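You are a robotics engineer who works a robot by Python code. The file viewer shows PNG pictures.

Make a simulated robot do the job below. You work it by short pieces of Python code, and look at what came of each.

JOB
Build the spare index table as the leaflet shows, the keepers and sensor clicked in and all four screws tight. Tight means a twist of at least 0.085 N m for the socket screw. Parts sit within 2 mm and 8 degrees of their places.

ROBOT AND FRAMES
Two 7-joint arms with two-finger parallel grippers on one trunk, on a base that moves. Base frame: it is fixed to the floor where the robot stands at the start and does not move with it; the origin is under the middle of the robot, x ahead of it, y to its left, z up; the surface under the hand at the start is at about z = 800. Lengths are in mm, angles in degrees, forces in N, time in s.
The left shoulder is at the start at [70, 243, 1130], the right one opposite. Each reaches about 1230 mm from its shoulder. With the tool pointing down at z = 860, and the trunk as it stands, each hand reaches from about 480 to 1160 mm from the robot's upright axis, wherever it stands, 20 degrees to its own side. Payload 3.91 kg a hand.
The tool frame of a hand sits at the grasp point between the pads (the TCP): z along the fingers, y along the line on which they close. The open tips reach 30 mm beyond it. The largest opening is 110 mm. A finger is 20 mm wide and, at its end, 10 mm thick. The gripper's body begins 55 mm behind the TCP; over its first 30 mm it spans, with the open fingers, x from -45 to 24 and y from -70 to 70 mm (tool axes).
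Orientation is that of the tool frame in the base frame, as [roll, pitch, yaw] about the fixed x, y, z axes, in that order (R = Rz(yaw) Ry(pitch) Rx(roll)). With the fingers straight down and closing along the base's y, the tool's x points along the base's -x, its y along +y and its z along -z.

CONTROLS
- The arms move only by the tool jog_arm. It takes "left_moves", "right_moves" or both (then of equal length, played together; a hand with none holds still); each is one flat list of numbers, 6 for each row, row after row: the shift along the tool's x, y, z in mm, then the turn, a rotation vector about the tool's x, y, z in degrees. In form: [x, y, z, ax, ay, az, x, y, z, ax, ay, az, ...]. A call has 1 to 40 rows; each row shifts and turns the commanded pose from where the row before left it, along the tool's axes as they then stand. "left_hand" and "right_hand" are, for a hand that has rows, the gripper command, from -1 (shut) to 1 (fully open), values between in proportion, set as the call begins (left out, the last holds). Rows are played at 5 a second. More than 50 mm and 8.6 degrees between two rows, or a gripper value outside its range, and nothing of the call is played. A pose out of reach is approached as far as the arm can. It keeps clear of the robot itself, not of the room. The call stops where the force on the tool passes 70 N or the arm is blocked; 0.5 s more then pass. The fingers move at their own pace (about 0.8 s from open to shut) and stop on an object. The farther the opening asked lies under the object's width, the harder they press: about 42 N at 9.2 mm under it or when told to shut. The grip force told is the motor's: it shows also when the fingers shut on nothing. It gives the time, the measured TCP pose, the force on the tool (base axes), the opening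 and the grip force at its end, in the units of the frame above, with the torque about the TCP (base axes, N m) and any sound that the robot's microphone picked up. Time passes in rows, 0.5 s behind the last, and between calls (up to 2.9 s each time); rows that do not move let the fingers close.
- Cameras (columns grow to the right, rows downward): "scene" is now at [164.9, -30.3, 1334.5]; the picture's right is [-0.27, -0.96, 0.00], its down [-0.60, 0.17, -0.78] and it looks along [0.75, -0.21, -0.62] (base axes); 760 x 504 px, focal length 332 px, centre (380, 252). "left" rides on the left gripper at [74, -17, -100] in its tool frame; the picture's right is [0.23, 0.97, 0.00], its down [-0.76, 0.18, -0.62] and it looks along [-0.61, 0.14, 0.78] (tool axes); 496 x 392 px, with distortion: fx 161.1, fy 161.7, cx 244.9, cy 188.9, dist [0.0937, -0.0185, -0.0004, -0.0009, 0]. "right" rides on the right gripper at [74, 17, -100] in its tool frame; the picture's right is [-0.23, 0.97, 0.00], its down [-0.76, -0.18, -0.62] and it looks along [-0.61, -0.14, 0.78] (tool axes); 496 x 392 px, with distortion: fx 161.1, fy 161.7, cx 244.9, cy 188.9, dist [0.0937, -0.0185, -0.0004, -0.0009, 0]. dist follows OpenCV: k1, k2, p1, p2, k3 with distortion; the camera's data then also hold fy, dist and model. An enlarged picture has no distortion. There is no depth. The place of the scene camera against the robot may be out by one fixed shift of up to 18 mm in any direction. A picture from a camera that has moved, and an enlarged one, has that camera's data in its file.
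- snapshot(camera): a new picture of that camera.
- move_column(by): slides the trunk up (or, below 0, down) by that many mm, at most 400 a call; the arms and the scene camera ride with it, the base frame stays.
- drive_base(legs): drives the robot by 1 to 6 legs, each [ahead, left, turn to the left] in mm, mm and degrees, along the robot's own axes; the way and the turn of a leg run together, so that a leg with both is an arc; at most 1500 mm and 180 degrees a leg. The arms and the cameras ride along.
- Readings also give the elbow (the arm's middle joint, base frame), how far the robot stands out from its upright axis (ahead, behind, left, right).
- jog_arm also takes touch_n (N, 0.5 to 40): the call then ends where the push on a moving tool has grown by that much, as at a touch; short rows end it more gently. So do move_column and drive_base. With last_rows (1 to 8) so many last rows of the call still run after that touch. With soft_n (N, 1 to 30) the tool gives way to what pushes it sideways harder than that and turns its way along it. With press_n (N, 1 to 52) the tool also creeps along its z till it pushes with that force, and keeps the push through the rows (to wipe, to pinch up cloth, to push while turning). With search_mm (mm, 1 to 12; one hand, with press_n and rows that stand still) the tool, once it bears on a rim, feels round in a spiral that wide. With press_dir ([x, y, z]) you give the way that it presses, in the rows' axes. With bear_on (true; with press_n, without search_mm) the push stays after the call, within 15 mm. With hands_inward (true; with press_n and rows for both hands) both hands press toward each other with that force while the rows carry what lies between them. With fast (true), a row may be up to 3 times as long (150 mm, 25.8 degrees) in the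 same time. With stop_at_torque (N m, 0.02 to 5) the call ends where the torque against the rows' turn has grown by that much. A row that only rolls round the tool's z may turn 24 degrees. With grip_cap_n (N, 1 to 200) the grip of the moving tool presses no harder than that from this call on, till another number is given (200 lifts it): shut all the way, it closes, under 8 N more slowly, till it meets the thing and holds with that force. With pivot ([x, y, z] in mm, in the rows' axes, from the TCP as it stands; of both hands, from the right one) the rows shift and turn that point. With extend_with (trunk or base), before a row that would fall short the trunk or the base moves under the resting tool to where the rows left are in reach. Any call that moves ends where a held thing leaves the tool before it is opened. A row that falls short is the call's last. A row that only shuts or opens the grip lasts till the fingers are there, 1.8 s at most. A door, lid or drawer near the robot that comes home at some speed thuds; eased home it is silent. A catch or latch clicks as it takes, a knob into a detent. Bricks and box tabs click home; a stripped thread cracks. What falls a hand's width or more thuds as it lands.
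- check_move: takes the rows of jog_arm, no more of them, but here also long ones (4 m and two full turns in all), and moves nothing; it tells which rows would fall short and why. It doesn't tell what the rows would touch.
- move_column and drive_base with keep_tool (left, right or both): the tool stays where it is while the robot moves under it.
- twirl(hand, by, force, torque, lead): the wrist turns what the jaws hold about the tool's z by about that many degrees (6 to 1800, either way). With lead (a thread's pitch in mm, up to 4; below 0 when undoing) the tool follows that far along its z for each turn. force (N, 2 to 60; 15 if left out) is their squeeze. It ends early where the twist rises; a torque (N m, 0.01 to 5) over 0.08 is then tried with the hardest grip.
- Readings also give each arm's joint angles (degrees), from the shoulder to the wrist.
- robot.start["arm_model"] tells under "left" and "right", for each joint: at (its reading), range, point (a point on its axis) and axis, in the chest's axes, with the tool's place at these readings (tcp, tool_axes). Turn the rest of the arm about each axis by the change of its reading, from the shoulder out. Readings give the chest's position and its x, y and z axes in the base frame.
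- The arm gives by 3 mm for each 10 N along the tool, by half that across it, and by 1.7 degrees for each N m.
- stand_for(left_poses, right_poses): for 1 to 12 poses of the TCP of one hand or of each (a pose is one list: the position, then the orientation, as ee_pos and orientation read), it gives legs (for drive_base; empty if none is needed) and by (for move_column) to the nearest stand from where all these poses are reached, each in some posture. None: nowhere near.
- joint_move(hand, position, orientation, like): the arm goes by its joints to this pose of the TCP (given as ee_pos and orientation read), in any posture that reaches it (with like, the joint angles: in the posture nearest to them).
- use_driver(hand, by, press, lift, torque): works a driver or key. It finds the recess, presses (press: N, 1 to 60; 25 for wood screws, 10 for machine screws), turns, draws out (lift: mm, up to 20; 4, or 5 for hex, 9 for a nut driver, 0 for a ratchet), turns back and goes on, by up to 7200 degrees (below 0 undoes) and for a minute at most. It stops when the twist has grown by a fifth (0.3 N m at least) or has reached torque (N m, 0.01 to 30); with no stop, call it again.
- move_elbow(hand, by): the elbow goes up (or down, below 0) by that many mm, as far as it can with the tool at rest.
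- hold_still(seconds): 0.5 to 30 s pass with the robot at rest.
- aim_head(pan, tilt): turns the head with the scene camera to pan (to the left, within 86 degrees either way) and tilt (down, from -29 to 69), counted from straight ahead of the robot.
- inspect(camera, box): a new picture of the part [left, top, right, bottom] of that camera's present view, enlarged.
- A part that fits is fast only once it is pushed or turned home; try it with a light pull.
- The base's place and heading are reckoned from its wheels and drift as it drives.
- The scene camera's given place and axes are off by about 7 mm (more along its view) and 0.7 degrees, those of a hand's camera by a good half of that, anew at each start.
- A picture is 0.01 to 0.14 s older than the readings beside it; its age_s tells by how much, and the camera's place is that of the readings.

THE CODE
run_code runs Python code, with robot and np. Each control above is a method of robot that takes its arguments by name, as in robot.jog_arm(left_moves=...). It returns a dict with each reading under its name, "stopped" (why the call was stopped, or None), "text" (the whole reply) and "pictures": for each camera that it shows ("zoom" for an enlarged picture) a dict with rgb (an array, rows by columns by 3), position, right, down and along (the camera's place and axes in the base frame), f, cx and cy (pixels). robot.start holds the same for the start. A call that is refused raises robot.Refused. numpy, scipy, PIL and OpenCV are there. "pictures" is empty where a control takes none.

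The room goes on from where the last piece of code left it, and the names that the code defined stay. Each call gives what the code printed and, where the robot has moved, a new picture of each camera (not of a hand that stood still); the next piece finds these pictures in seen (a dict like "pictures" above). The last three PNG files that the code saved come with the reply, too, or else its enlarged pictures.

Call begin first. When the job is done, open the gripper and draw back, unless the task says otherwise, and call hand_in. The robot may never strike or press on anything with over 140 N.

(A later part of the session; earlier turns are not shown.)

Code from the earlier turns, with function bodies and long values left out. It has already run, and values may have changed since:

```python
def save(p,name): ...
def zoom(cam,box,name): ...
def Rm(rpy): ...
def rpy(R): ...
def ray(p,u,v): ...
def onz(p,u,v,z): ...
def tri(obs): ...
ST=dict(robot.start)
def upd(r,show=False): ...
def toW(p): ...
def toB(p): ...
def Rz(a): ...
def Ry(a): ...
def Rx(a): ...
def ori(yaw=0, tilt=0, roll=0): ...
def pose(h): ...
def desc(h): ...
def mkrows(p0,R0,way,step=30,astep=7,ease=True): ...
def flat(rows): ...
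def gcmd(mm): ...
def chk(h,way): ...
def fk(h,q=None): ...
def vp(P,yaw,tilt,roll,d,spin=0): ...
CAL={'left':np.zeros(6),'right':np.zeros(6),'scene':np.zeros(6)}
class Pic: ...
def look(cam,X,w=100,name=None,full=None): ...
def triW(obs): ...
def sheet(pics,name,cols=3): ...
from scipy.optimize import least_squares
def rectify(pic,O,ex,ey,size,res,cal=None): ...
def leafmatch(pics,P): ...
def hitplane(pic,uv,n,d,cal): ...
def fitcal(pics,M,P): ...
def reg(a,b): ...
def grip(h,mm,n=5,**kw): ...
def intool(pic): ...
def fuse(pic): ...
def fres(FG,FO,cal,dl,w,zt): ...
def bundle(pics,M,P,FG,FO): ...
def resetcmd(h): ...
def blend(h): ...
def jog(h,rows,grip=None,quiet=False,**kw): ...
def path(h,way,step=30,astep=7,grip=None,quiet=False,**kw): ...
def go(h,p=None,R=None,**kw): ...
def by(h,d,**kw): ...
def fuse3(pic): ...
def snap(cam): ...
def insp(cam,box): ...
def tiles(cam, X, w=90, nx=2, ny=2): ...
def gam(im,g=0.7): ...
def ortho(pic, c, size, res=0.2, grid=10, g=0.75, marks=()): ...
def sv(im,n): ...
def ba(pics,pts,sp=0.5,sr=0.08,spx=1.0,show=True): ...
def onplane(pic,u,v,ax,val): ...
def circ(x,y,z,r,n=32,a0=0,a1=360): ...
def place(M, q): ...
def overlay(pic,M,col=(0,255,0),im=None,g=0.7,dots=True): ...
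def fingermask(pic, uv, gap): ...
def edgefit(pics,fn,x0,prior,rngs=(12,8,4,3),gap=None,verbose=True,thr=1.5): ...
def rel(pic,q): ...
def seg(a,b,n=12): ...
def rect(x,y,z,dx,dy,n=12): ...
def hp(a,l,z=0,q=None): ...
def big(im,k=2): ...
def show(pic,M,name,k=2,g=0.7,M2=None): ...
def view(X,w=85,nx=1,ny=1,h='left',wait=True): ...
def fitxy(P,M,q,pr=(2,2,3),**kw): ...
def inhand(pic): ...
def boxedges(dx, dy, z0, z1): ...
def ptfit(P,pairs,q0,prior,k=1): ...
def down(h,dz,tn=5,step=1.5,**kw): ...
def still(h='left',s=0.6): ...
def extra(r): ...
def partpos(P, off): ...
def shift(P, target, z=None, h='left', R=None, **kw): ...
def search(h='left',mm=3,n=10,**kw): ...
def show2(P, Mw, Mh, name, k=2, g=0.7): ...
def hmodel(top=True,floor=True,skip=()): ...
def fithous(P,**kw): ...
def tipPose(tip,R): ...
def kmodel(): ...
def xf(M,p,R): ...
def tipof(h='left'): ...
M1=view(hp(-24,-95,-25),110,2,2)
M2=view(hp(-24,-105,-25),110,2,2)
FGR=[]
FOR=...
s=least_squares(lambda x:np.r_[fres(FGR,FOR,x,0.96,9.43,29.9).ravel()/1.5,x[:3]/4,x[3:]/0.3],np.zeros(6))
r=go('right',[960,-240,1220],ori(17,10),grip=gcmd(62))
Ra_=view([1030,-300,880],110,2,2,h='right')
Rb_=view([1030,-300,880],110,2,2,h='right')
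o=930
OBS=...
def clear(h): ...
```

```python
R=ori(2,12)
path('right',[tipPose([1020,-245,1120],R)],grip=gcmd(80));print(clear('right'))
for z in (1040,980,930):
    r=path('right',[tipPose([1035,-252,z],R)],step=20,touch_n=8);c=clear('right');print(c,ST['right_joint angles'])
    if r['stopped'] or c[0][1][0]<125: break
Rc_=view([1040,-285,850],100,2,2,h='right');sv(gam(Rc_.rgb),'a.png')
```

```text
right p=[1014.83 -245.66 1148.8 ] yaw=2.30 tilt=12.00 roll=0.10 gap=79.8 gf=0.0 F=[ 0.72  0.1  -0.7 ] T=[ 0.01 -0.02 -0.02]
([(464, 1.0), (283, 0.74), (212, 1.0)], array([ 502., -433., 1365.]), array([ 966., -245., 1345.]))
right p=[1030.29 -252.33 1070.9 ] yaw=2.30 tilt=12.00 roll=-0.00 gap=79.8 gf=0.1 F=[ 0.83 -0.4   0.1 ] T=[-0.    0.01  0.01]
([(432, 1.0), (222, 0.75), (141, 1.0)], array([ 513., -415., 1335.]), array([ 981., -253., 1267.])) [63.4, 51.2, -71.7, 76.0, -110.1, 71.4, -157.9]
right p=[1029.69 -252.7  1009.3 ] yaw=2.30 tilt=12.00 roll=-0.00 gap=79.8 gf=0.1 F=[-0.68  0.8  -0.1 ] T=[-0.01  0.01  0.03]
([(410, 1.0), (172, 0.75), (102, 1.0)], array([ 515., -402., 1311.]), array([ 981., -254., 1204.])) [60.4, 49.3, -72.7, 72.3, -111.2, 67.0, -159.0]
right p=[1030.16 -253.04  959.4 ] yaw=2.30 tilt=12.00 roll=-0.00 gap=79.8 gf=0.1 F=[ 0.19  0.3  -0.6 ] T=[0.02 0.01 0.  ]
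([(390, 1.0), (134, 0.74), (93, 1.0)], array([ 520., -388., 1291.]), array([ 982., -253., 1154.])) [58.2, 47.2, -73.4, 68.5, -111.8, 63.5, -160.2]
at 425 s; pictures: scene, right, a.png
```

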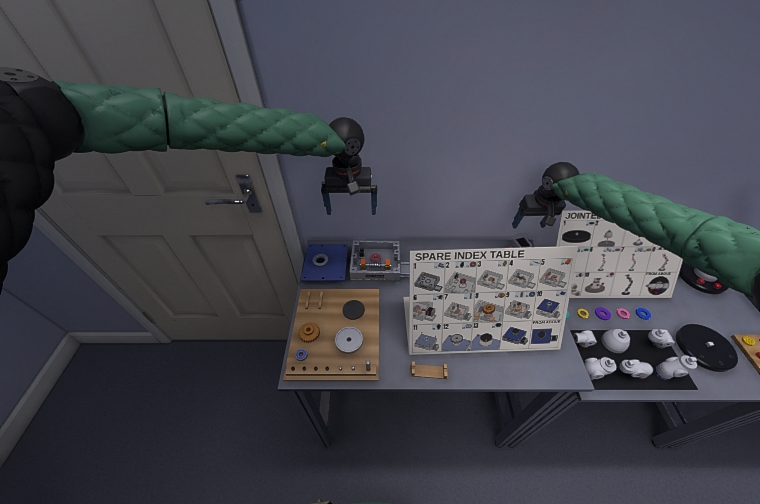

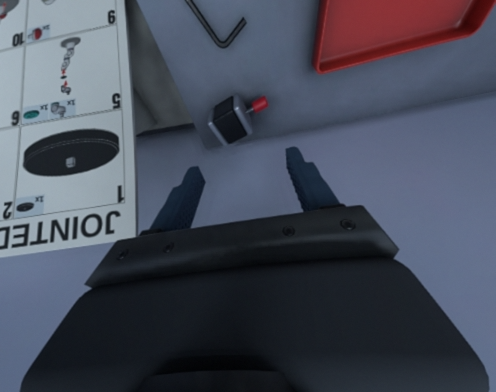

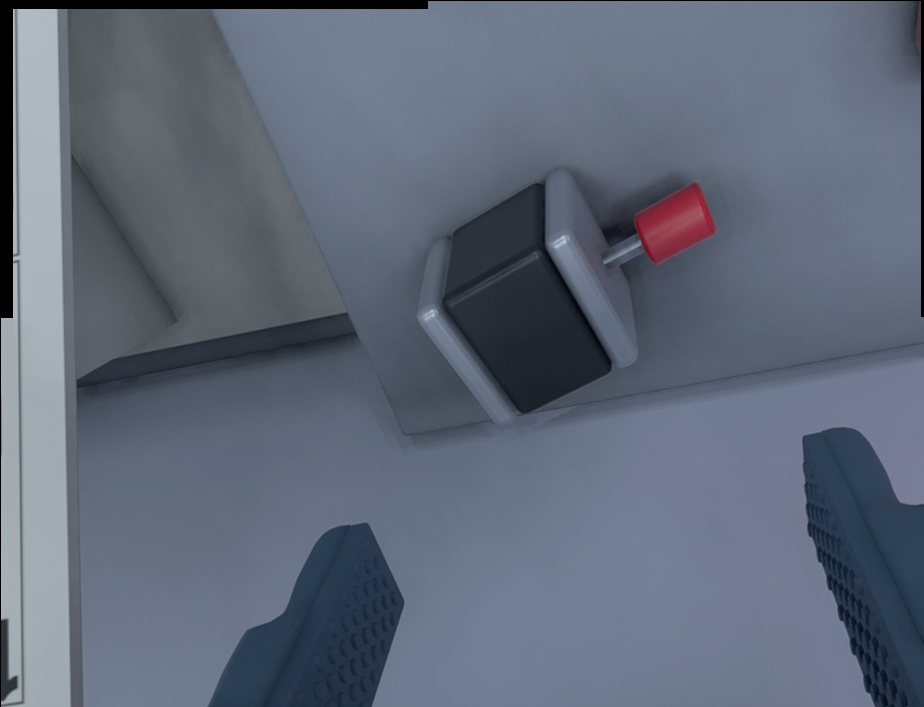

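```python
n=np.array([-178,0,108.]);n/=np.linalg.norm(n);d0=n@[984,0,882]
for uv in((70,30),(73,350),(80,690)):
    o,d=Rc_.ray(*uv);print(o+d*(d0-n@o)/(n@d))
for nm,a,b in [('m_fr',(444,301),(1416-930,312)),('m_fl',(541,250),(1469-930,299)),('m_bl',(611,371),(1495-930,368)),('m_br',(521,413),(1446-930,379)),('base',(541,183),(1474-930,272))]:
    print(nm,triW([(Rc_,*a),(Rb_,*b)]))
R=ori(0,6)
path('right',[tipPose([1038,-254,930],R)])
r=upd(robot.move_elbow(hand='right',by=50));print(extra(r),clear('right'),ST['right_joint angles'],desc('right'))
print(chk('right',[tipPose([1043,-260,831],R)]))
sv(ortho(Rc_,[1040,-265,841],(120,100),0.15,grid=10),'a.png')
```

```text
[ 961.18 -340.61  844.38]
[ 996.91 -341.85  903.28]
[1030.23 -342.28  958.2 ]
m_fr (array([1005.62, -275.1 ,  893.89]), [1.64, 1.64])
m_fl (array([1002.73, -253.  ,  884.58]), [1.47, 1.47])
m_bl (array([1048.42, -245.89,  859.81]), [0.39, 0.39])
m_br (array([1054.8 , -272.3 ,  862.39]), [0.84, 0.84])
base (array([1005.54, -254.94,  843.86]), [1.55, 1.55])
right p=[1034.73 -254.75  961.1 ] yaw=0.00 tilt=6.40 roll=-0.00 gap=79.8 gf=0.1 F=[0.5  0.11 0.  ] T=[-0.04  0.    0.03]
 ([(395, 1.0), (159, 0.73), (92, 1.0)], array([ 560., -374., 1348.]), array([1006., -251., 1158.])) [69.8, 45.5, -93.1, 63.9, -98.3, 61.6, -158.9] right p=[1034.46 -253.89  960.5 ] yaw=0.00 tilt=6.40 roll=-0.00 gap=79.8 gf=0.0 F=[-0.65 -0.5   0.5 ] T=[-0.02  0.01 -0.04]
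every row is in reach
at 427 s; pictures: scene, right, a.png
```

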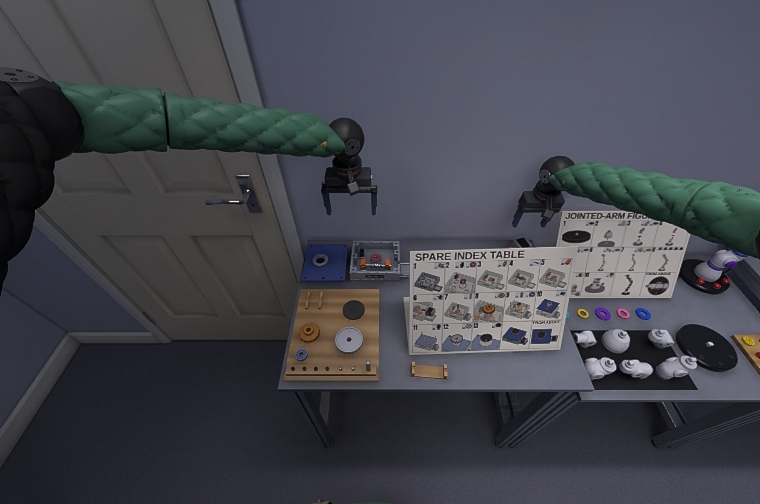

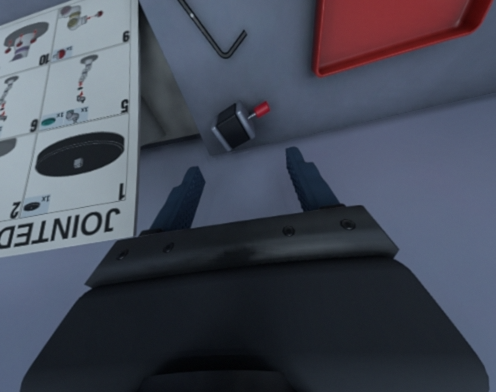

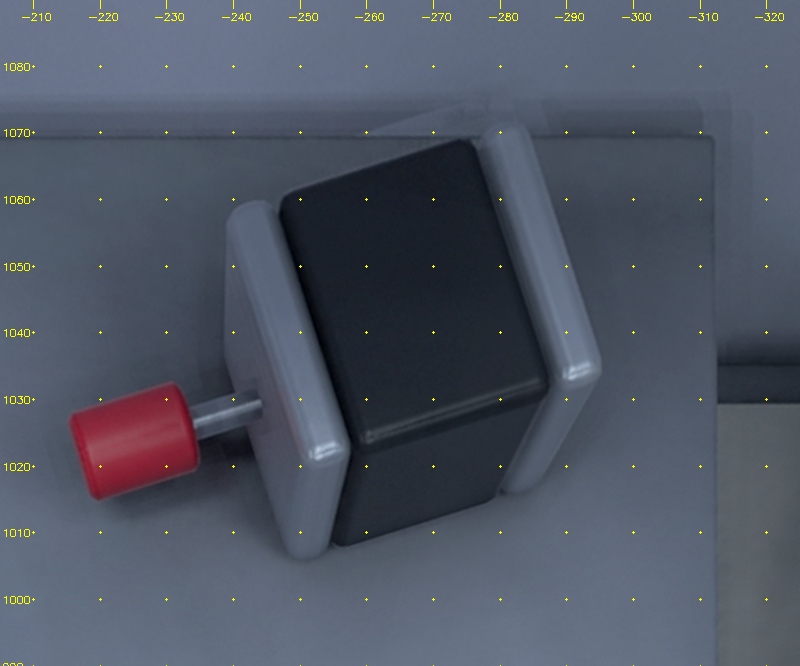

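```python
r=upd(robot.move_elbow(hand='right',by=35));print(extra(r),clear('right'),ST['right_joint angles'])
for z in (890,860):
    r=path('right',[tipPose([1044,-260,z],R)],step=10,touch_n=5);c=clear('right');print(c,ST['right_joint angles'])
    if r['stopped'] or c[0][1][0]<100: break
Rd_=view([1040,-265,835],100,2,1,h='right');sv(gam(Rd_.rgb),'a.png')
sv(ortho(Rd_,[1040,-260,841],(120,90),0.15,grid=10),'b.png');print(Rd_.tool[0]+30*Rd_.tool[1][:,2])
```

```text
([(409, 1.0), (170, 0.74), (90, 1.0)], array([ 575., -370., 1380.]), array([1009., -254., 1159.])) [75.4, 44.6, -104.0, 63.2, -91.3, 57.4, -159.0]
right p=[1041.43 -261.1   920.9 ] yaw=0.00 tilt=6.00 roll=-0.00 gap=79.8 gf=0.1 F=[ 0.02 -0.54  0.  ] T=[-0.01 -0.02 -0.03]
([(379, 1.0), (144, 0.7), (83, 0.81)], array([ 583., -351., 1355.]), array([1015., -261., 1118.])) [72.3, 42.1, -103.3, 57.6, -90.3, 55.5, -162.0]
right p=[1042.27 -260.52  888.3 ] yaw=0.00 tilt=6.00 roll=-0.00 gap=79.8 gf=0.0 F=[-0.3   0.19 -1.  ] T=[ 0.02  0.02 -0.02]
([(359, 1.0), (121, 0.68), (84, 0.69)], array([ 587., -337., 1335.]), array([1016., -260., 1088.])) [70.0, 40.3, -102.8, 54.2, -89.8, 53.8, -163.7]
[1044.99 -260.31  859.6 ]
at 432 s; pictures: scene, right, a.png, b.png
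```

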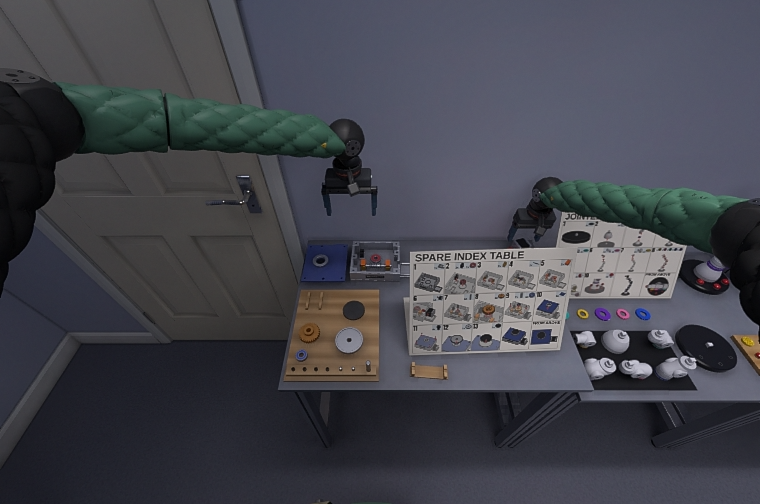

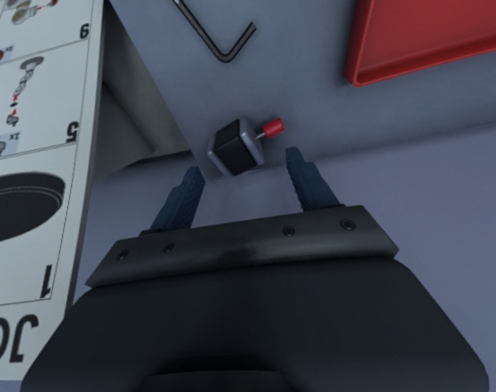

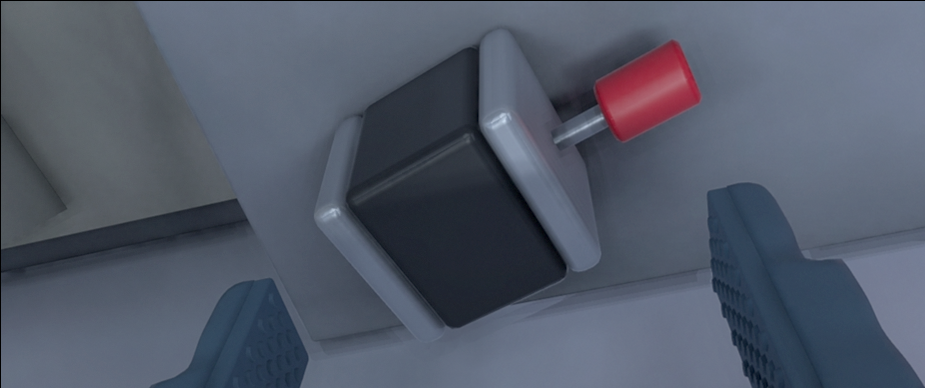

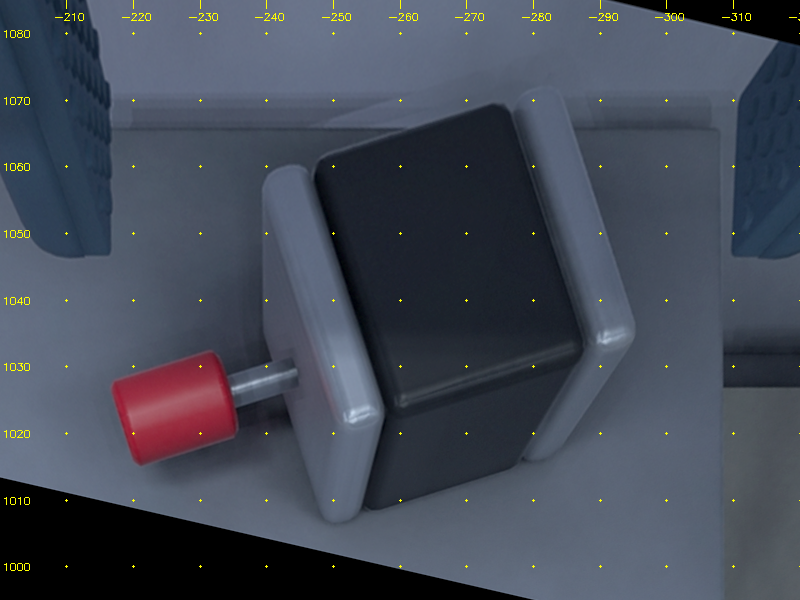

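```python
r=by('right',[0,-0.5,-27.5],step=4,touch_n=4);print(clear('right'),tipof('right'))
assert not r['stopped']
grip('right',0,n=14,grip_cap_n=12)
grip('right',0,n=4,grip_cap_n=200)
Re_=view([1040,-255,835],100,2,1,h='right');sv(gam(Re_.rgb),'a.png');zgr=Re_.tool[0][2];print(Re_.tool[0])
```

```text
right p=[1042.22 -261.41  864.  ] yaw=0.00 tilt=6.00 roll=-0.00 gap=79.8 gf=0.1 F=[0.58 0.91 0.3 ] T=[-0.01 -0.01  0.01]
([(341, 1.0), (103, 0.65), (82, 0.55)], array([ 590., -324., 1318.]), array([1016., -262., 1062.])) [1045.36 -261.41  834.16]
right p=[1041.97 -261.08  864.3 ] yaw=0.10 tilt=6.00 roll=0.00 gap=50.4 gf=8.3 F=[-2.5   0.22  2.4 ] T=[0.08 0.04 0.03]
right p=[1042.25 -260.96  864.3 ] yaw=0.10 tilt=5.90 roll=-0.20 gap=47.5 gf=42.3 F=[1.17 1.06 2.  ] T=[-0.1  -0.05  0.03]
[1042.47 -261.09  864.5 ]
at 442 s; pictures: scene, right, a.png
```

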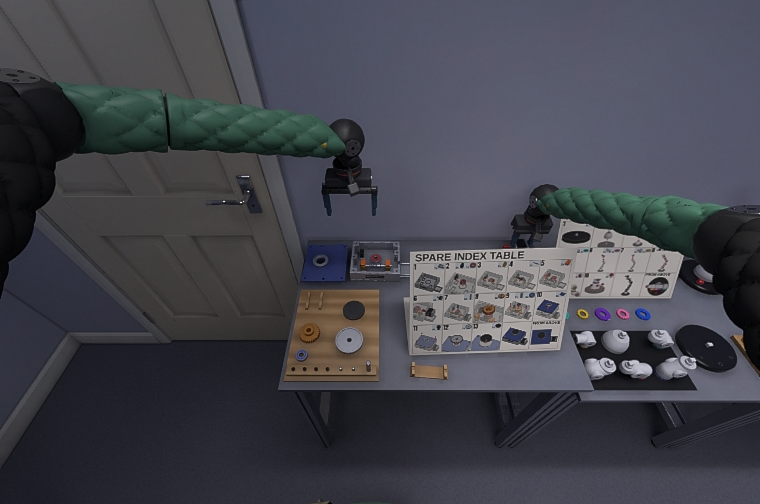

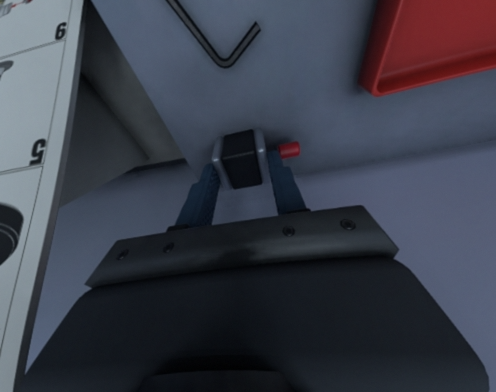

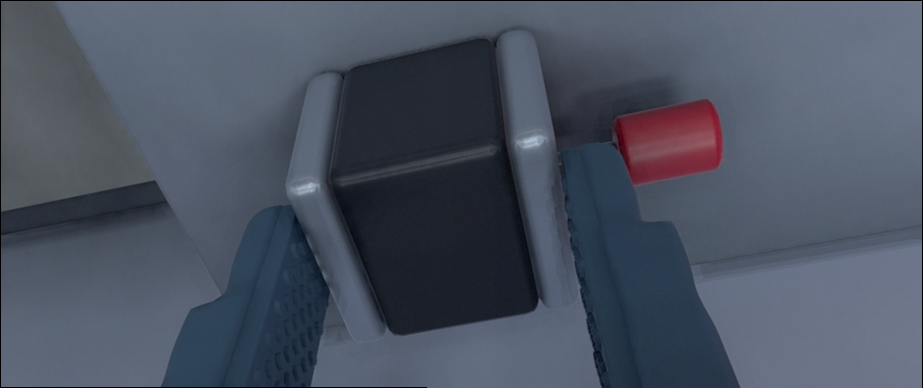

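```python
grip('right',52,n=4)
r=down('right',3.5,4,1)
grip('right',0,n=6)
if ST['right_finger_gap']>44.5:
    grip('right',50,n=4);grip('right',0,n=6)
Re_=view([1040,-255,835],100,2,1,h='right');zgr=Re_.tool[0][2];print(Re_.tool[0])
by('right',[-2,2,20],step=4);still('right')
Rf_=view([1040,-255,855],100,2,1,h='right');sheet([gam(Re_.rgb),gam(Rf_.rgb)],'a.png',1)
```

```text
right p=[1042.47 -260.98  863.6 ] yaw=-0.20 tilt=5.80 roll=-0.10 gap=51.5 gf=0.0 F=[-0.74 -0.54 -0.1 ] T=[-0.02 -0.03  0.04]
right p=[1042.59 -260.49  859.7 ] yaw=-0.20 tilt=5.80 roll=-0.10 gap=51.5 gf=0.0 F=[0.02 0.45 0.6 ] T=[ 0.01  0.   -0.01]
right p=[1043.12 -260.47  860.1 ] yaw=-0.20 tilt=5.80 roll=0.00 gap=47.6 gf=42.0 F=[-0.3  -0.57  2.  ] T=[0.06 0.13 0.05]
right p=[1042.91 -260.24  860.1 ] yaw=-0.30 tilt=6.10 roll=-0.20 gap=49.9 gf=0.1 F=[-0.25  0.33 -0.6 ] T=[-0.03 -0.03 -0.02]
right p=[1042.24 -261.19  859.3 ] yaw=-0.40 tilt=5.70 roll=0.00 gap=47.4 gf=42.1 F=[-2.47 -0.1   0.4 ] T=[-0.08 -0.02 -0.01]
[1042.04 -260.85  859.63]
right p=[1039.67 -260.56  879.3 ] yaw=-0.30 tilt=5.70 roll=-0.00 gap=47.4 gf=42.1 F=[-0.06  0.63 -2.9 ] T=[0.   0.04 0.02]
right p=[1039.71 -260.65  879.1 ] yaw=-0.30 tilt=5.70 roll=-0.00 gap=47.4 gf=41.8 F=[ 0.65  0.5  -3.6 ] T=[ 0.01 -0.02 -0.01]
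at 451 s; pictures: scene, right, a.png
```

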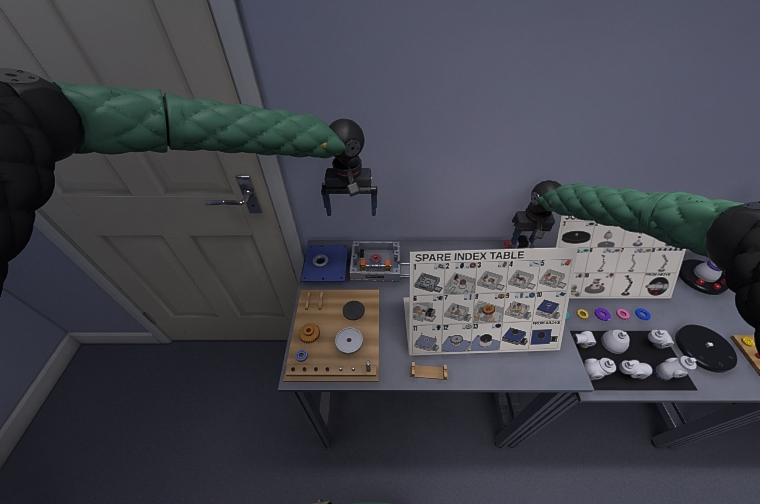

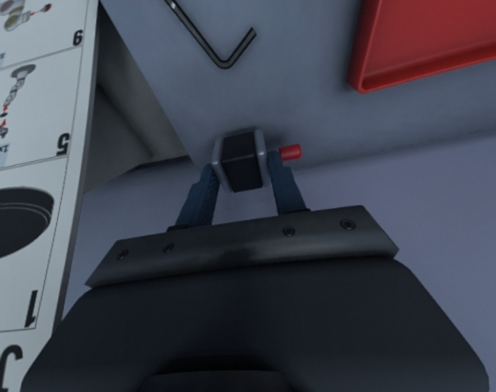

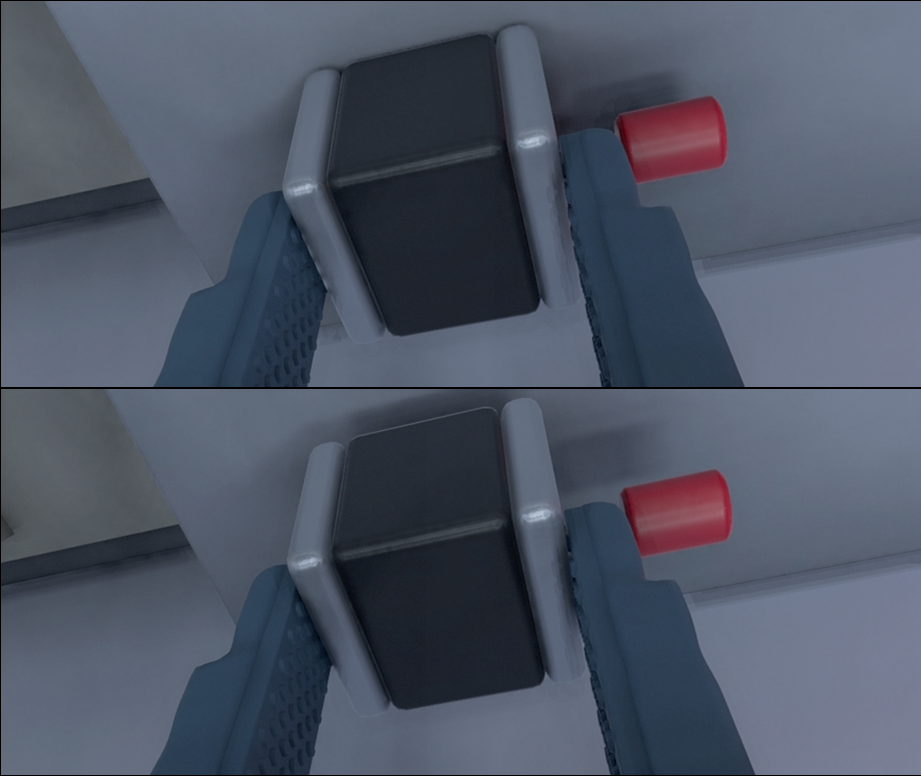

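```python
R=ori(0,5.7)
go('right',[1030,-245,1000],R,step=20);print(clear('right'))
go('right',[1000,-230,1200],R,step=25);print(clear('right'))
print(chk('right',[([612,-40,1200],R),([612,-40,860],R)]))
```

```text
right p=[1030.12 -244.44  999.8 ] yaw=-0.30 tilt=5.70 roll=-0.00 gap=47.4 gf=41.7 F=[ 0.23 -0.77 -3.5 ] T=[ 0.    0.04 -0.01]
([(434, 1.0), (196, 0.77), (105, 1.0)], array([ 567., -386., 1401.]), array([1003., -246., 1199.]))
right p=[ 999.98 -229.67 1200.2 ] yaw=-0.30 tilt=5.70 roll=-0.00 gap=47.4 gf=41.5 F=[-0.13  0.05 -3.8 ] T=[ 0.   -0.01 -0.04]
([(544, 1.0), (352, 0.83), (225, 1.0)], array([ 525., -435., 1493.]), array([ 972., -229., 1399.]))
every row is in reach
at 456 s; pictures: scene, right
```

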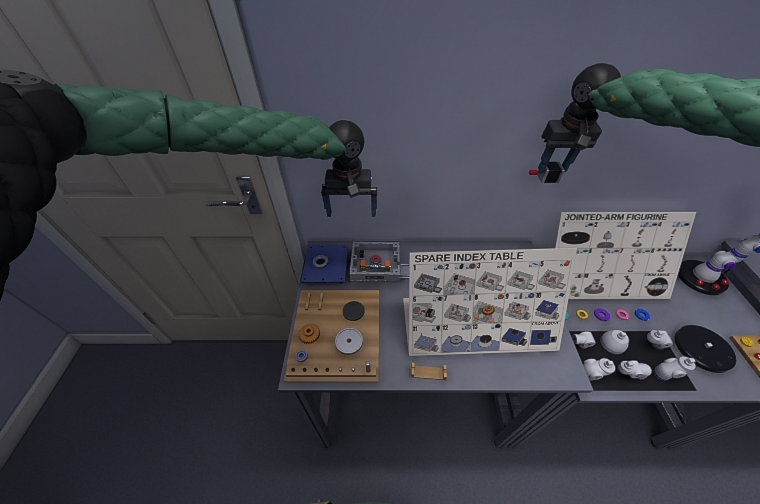

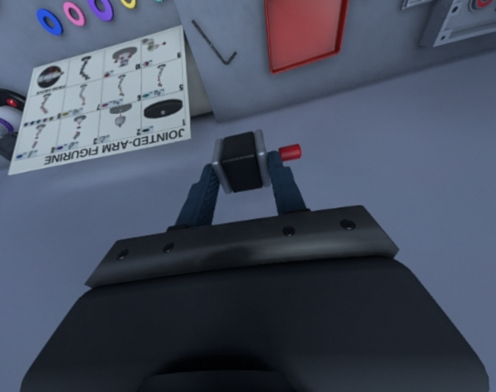

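```python
t=chk('left',[([640,300,1050],ori(45)),([612,200,950],ori(90)),([612,-40,900],ori(90)),([612,-40,850],ori(90))]);print(t)
path('right',[([640,-100,1200],R),([610,-40,1000],R),([610,-40,885],R)],step=25);print(clear('right'))
Rg_=view([612,-40,820],120,1,1,h='right');sv(ortho(Rg_,[612,-40,800],(140,120),0.2),'a.png')
```

```text
every row is in reach
right p=[609.09 -40.33 882.6 ] yaw=0.20 tilt=5.90 roll=-0.00 gap=47.4 gf=42.1 F=[-0.09 -0.04 -2.9 ] T=[-0.02  0.04  0.02]
([(480, 1.0), (231, 1.0), (207, 1.0)], array([ 469., -449., 1343.]), array([ 583.,  -40., 1078.]))
at 463 s; pictures: scene, right, a.png
```

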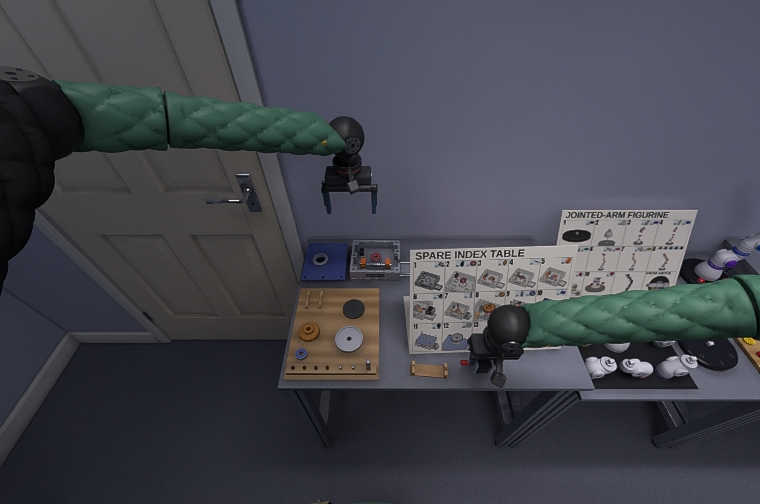

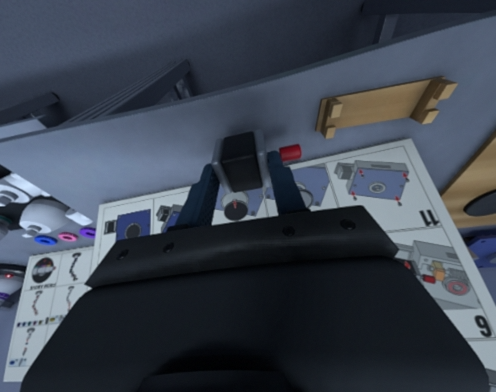

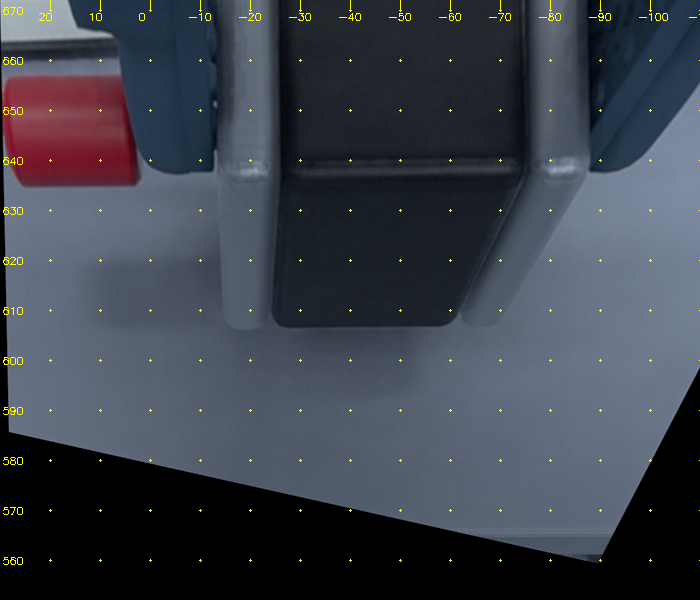

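```python
by('right',[0,0,-14],step=5,quiet=True)
r=down('right',14,5,1);still('right')
grip('right',58,n=5)
by('right',[0,0,40],step=8);
path('right',[([600,-100,1150],R),([600,-350,1330],ori(-10))],step=30)
r=upd(robot.move_column(by=-140));print(extra(r))
for h in('left','right'): resetcmd(h)
print(desc('left'),desc('right'),clear('right'))
```

```text
>> stopped in row 12 (right hand): the force on the tool changed by as much as was asked; the commanded pose now lies on the row's line, as far along as the tool got | 
right p=[612.68 -39.3  859.2 ] yaw=0.20 tilt=5.90 roll=-0.10 gap=47.4 gf=41.8 F=[-0.24  0.55 -4.  ] T=[-0.01  0.04 -0.02]
right p=[612.36 -39.33 859.3 ] yaw=0.20 tilt=5.90 roll=-0.10 gap=47.4 gf=42.4 F=[ 0.36 -0.82 -3.  ] T=[-0.02  0.04 -0.02] 
right p=[610.11 -40.42 859.4 ] yaw=0.20 tilt=5.90 roll=-0.00 gap=57.7 gf=0.0 F=[-0.17  0.14 -0.3 ] T=[ 0.01 -0.05 -0.03]
right p=[609.24 -40.92 899.1 ] yaw=0.20 tilt=5.90 roll=-0.00 gap=57.7 gf=0.0 F=[-0.57  0.3  -0.6 ] T=[0.03 0.03 0.  ]
right p=[ 599.1  -350.68 1330.7 ] yaw=-10.10 tilt=-0.00 roll=-0.10 gap=57.7 gf=0.0 F=[-0.45  0.78  0.4 ] T=[ 0.01 -0.03 -0.01]

left p=[939.96 300.88 960.4 ] yaw=0.10 tilt=-0.00 roll=-0.00 gap=110.2 gf=0.0 F=[-0.17  1.13 -1.  ] T=[ 0.01  0.02 -0.01] right p=[ 597.04 -348.2  1192.6 ] yaw=-10.10 tilt=-0.00 roll=-0.10 gap=57.7 gf=0.1 F=[-0.04  0.09  0.4 ] T=[ 0.03  0.03 -0.02] ([(697, 0.0), (401, 1.0), (272, 1.0)], array([ 136., -556., 1335.]), array([ 587., -346., 1387.]))
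at 479 s; pictures: scene, right, left
```

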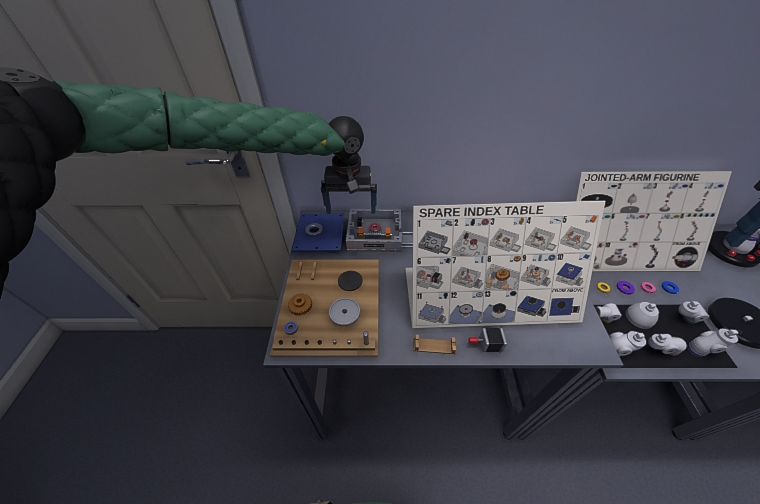

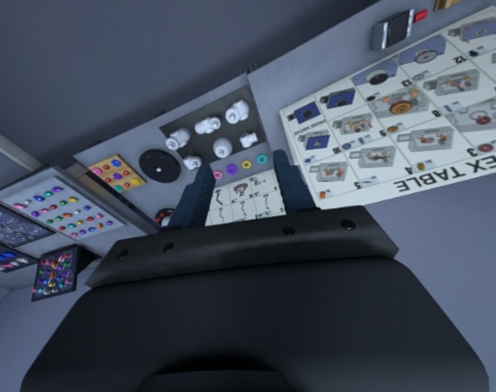

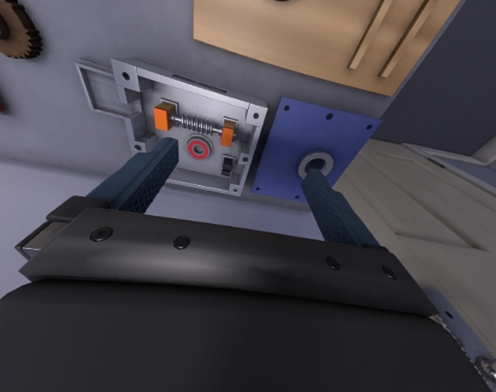

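```python
o=936
MP=dict(fr={0:(308,148),1:(1302-o,196)},fl={0:(555,224),1:(1519-o,255)},bl={0:(502,439),1:(1462-o,427)},br={0:(291,386),1:(1268-o,383)},fbr={0:(312,371),1:(1293-o,364)},fbl={0:(496,415),1:(1455-o,404)},dR={0:(522,569),1:(1482-o,550)},sFR={0:(647,194),1:(1613-o,257)},red={0:(764,572)})
MP.pop('red');Q,MX=ba([M1,M2],MP)
q=fithous(M1);Mr=rel(M1,q);sv(ortho(Mr,[-24,-95,-33],(110,80),0.1,grid=5),'b.png')
t=chk('left',[([640,300,1000],ori(45)),([612,200,950],ori(90)),([612,-40,900],ori(90)),([612,-40,850],ori(90))]);print(t)
path('left',[([800,330,970],ori(20)),([630,280,980],ori(70)),([612,120,950],ori(90)),([613,-40,900],ori(90))],grip=gcmd(56));print(clear('left'))
P=view([613,-35,825],95);print(P.tool[0])
sv(ortho(P,[613,-30,842],(100,70),0.1,grid=5),'a.png')
```

```text
[[ 0.09 -0.08 -0.19 -0.    0.01  0.05]
 [-0.09  0.08  0.19  0.   -0.02 -0.04]]
fr [928.33 101.66 810.61] [1.4, 1.7]
fl [928.63 158.26 811.93] [0.1, 0.1]
bl [978.05 158.21 811.54] [1.1, 1.2]
br [980.97  99.91 803.35] [1.5, 1.8]
fbr [976.28 105.12 799.09] [2.4, 3.0]
fbl [974.56 155.61 803.96] [0.9, 1.0]
dR [998.91 168.33 843.09] [0.1, 0.1]
sFR [918.   171.18 844.5 ] [0.6, 0.6]
fit [978.95 240.41 845.29  -0.8 ] n 32 of 96 med|r| 0.32 in1px 1.00
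every row is in reach
left p=[613.81 -39.9  899.8 ] yaw=90.00 tilt=-0.10 roll=-0.20 gap=55.4 gf=0.1 F=[ 0.24  1.2  -0.1 ] T=[0.01 0.02 0.04]
([(340, 1.0), (184, 0.58), (208, 0.14)], array([ 698.,  438., 1216.]), array([ 606.,  -39., 1096.]))
[613.9  -40.4  899.94]
at 486 s; pictures: scene, left, b.png, a.png
```

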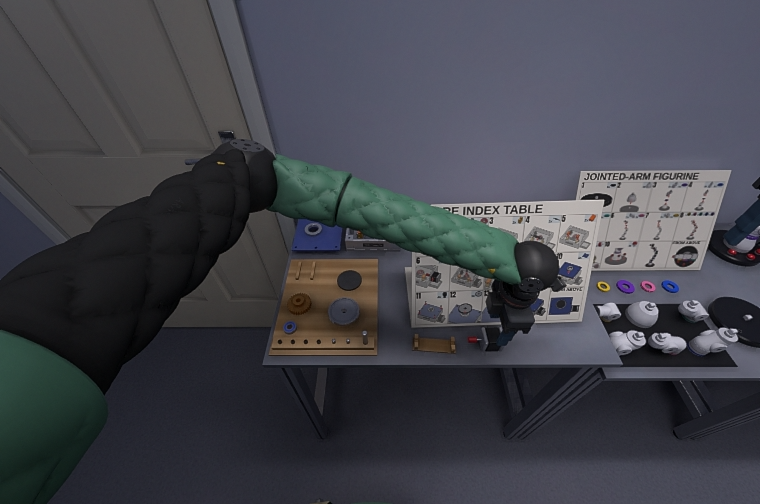

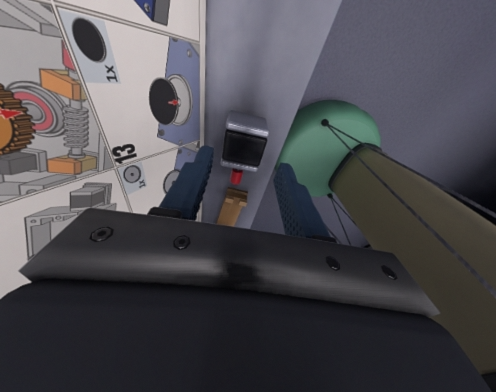

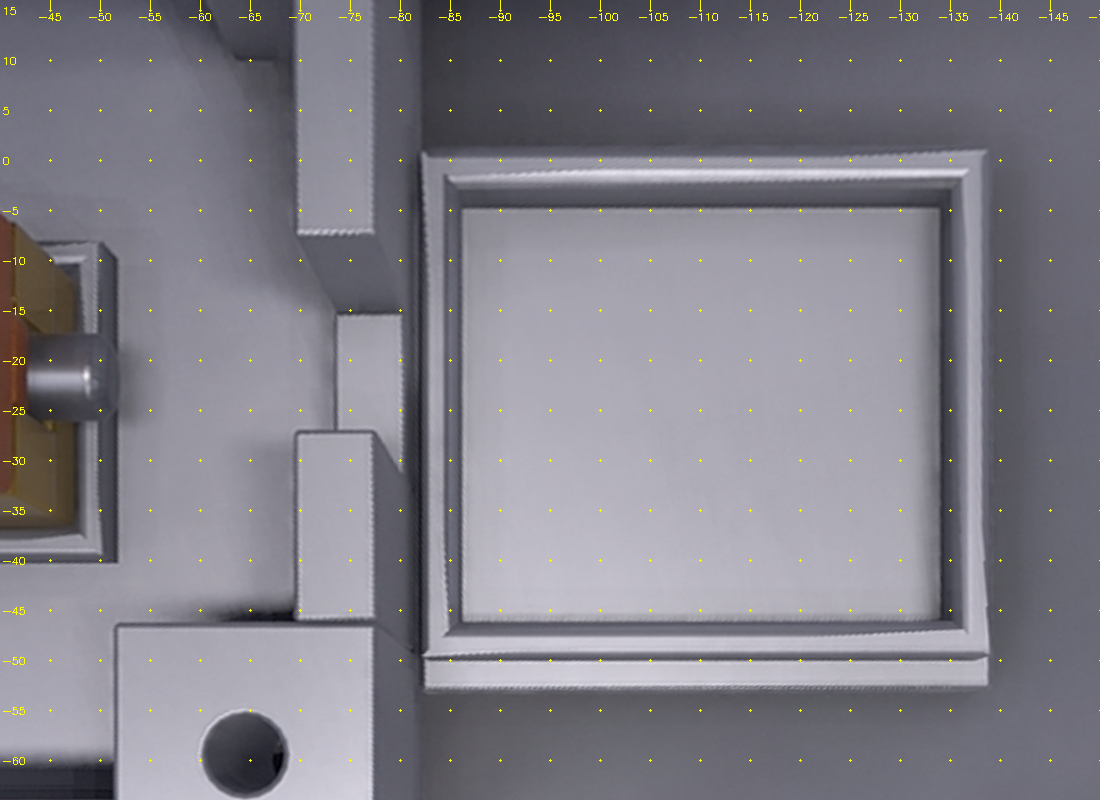

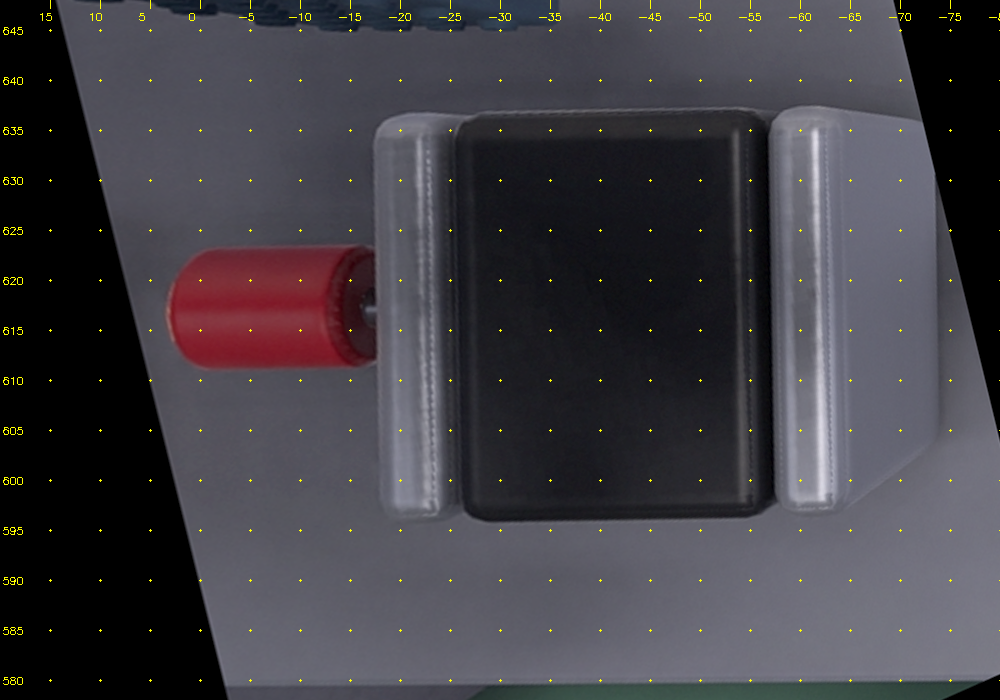

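```python
shift(P,[616.6,-41.3],850,R=ori(90.9),step=8,touch_n=5)
grip('left',0,n=8)
P1=view([616,-50,825],95);zg=P1.tool[0][2];print(P1.tool[0])
by('left',[0,0,80],step=12);print(clear('left'))
T=inhand(view(tipof()+[0,-10,0],95));sv(ortho(T,[-5,0,842-zg],(70,80),0.1,grid=5),'a.png')
HOUS=np.array([979.4,239.0,846.3,-0.8])
tg=hp(-24.5,-110.5)
path('left',[([615,150,965],ori(90)),([640,310,965],ori(90)),([880,320,960],ori(89)),([tg[0],240,945],ori(89.2)),([tg[0],tg[1],935],ori(89.2)),([tg[0],tg[1],885],ori(89.2))],step=22);print(clear('left'))
P=view(hp(-24.5,-120,-25),90,2,2);print(P.tool[0],tg)
PLAT=rect(-24.3,-110.5,-34,50.5,56.5,16)
MOT=rect(0,0,0,48,42,12)+boxedges(48,42,-42,-2)
show2(P,place(PLAT,HOUS),place(MOT,[0,0,842-zg,0]),'b.png',k=1.5);
```

```text
left p=[616.43 -41.15 849.8 ] yaw=91.00 tilt=0.10 roll=-0.10 gap=55.4 gf=0.2 F=[-1.29 -0.78 -0.5 ] T=[ 0.01 -0.04  0.  ]
left p=[616.4  -40.84 849.4 ] yaw=91.00 tilt=-0.00 roll=0.00 gap=41.5 gf=41.9 F=[ 0.69 -0.57 -0.2 ] T=[ 0.04 -0.05 -0.02]
[616.38 -41.12 850.04]
left p=[616.27 -40.79 929.9 ] yaw=91.00 tilt=-0.10 roll=0.10 gap=41.5 gf=42.2 F=[-0.32 -1.01 -2.7 ] T=[0.   0.   0.01]
([(349, 1.0), (194, 0.58), (204, 0.3)], array([ 702.,  440., 1234.]), array([ 609.,  -40., 1127.]))
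left p=[954.31 127.41 883.3 ] yaw=89.10 tilt=-0.10 roll=0.00 gap=41.5 gf=41.7 F=[-0.99  0.77 -3.7 ] T=[-0.03  0.03 -0.01]
([(434, 1.0), (111, 0.86), (131, 0.04)], array([ 702.,  534., 1245.]), array([ 945.,  129., 1082.]))
[953.91 127.85 883.71] [953.36 128.85 846.3 ]
at 504 s; pictures: scene, left, a.png, b.png
```

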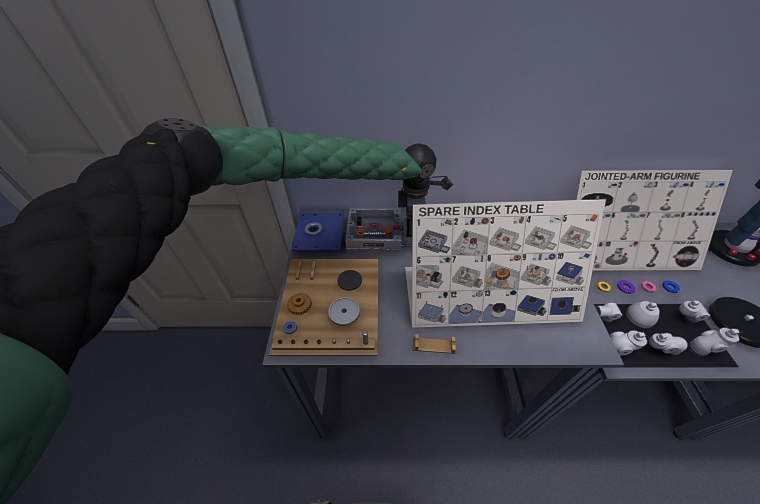

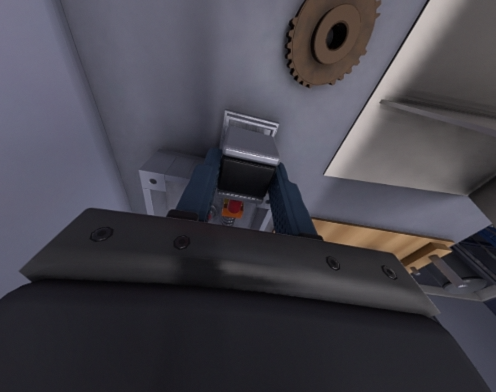

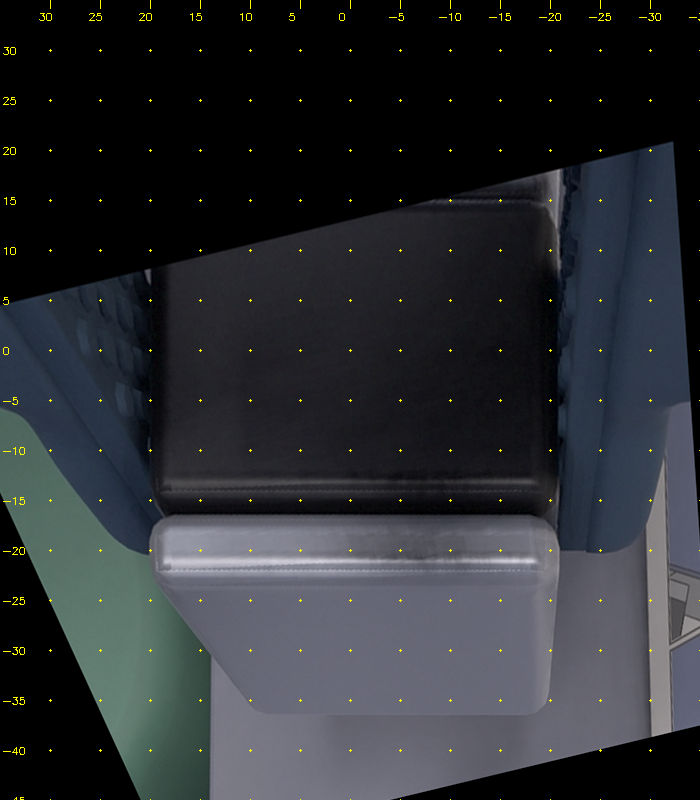

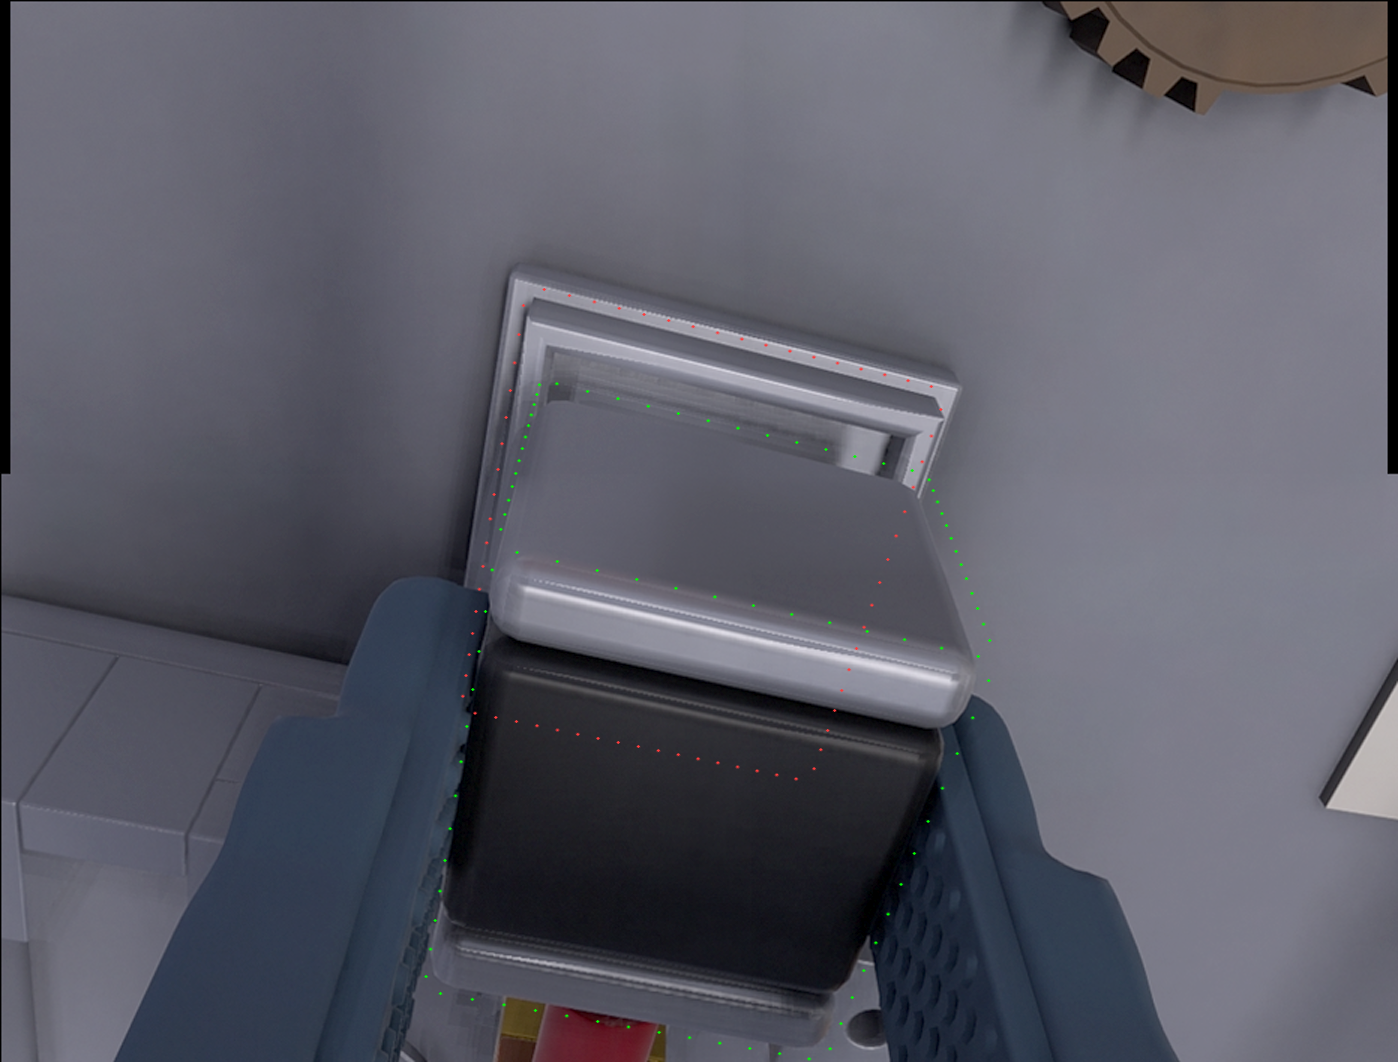

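```python
MP=dict(fr={0:(308,148),1:(1302-936,196),2:(944/1.5,419/1.5)},br={0:(291,386),1:(1268-936,383),2:(528/1.5,317/1.5)},pfr={0:(311,129),1:(1304-936,174),2:(961/1.5,386/1.5)},fl={0:(555,224),1:(1519-936,255)},bl={0:(502,439),1:(1462-936,427)},sFR={0:(647,194),1:(1613-936,257)})
Q,MX=ba([M1,M2,P],MP)
for z in (812,814,816): print(z,P.onz(944/1.5,419/1.5,z),P.onz(528/1.5,317/1.5,z),M1.onz(308,148,z),M1.onz(291,386,z))
```

```text
[[-0.02 -0.21  0.09 -0.03  0.01  0.03]
 [ 0.33  0.59  0.23  0.05 -0.04  0.01]
 [-0.3  -0.31 -0.33 -0.03  0.02 -0.02]]
fr [927.86 102.61 816.45] [1.1, 1.3, 0.1]
br [977.01 102.15 815.5 ] [0.6, 4.1, 1.1]
pfr [924.81 101.24 806.77] [0.0, 1.4, 1.0]
fl [928.16 157.69 817.43] [0.5, 0.5]
bl [976.27 157.63 817.2 ] [1.5, 1.7]
sFR [917.82 170.35 848.88] [0.2, 0.2]
812 [927.   104.35 812.  ] [977.68 103.76 812.  ] [927.99 102.21 812.  ] [978.01 101.9  812.  ]
814 [927.52 103.78 814.  ] [977.58 103.21 814.  ] [927.87 102.6  814.  ] [977.41 102.29 814.  ]
816 [928.04 103.22 816.  ] [977.48 102.65 816.  ] [927.75 103.   816.  ] [976.8  102.68 816.  ]
at 504 s; pictures: none, as the robot has not moved
```

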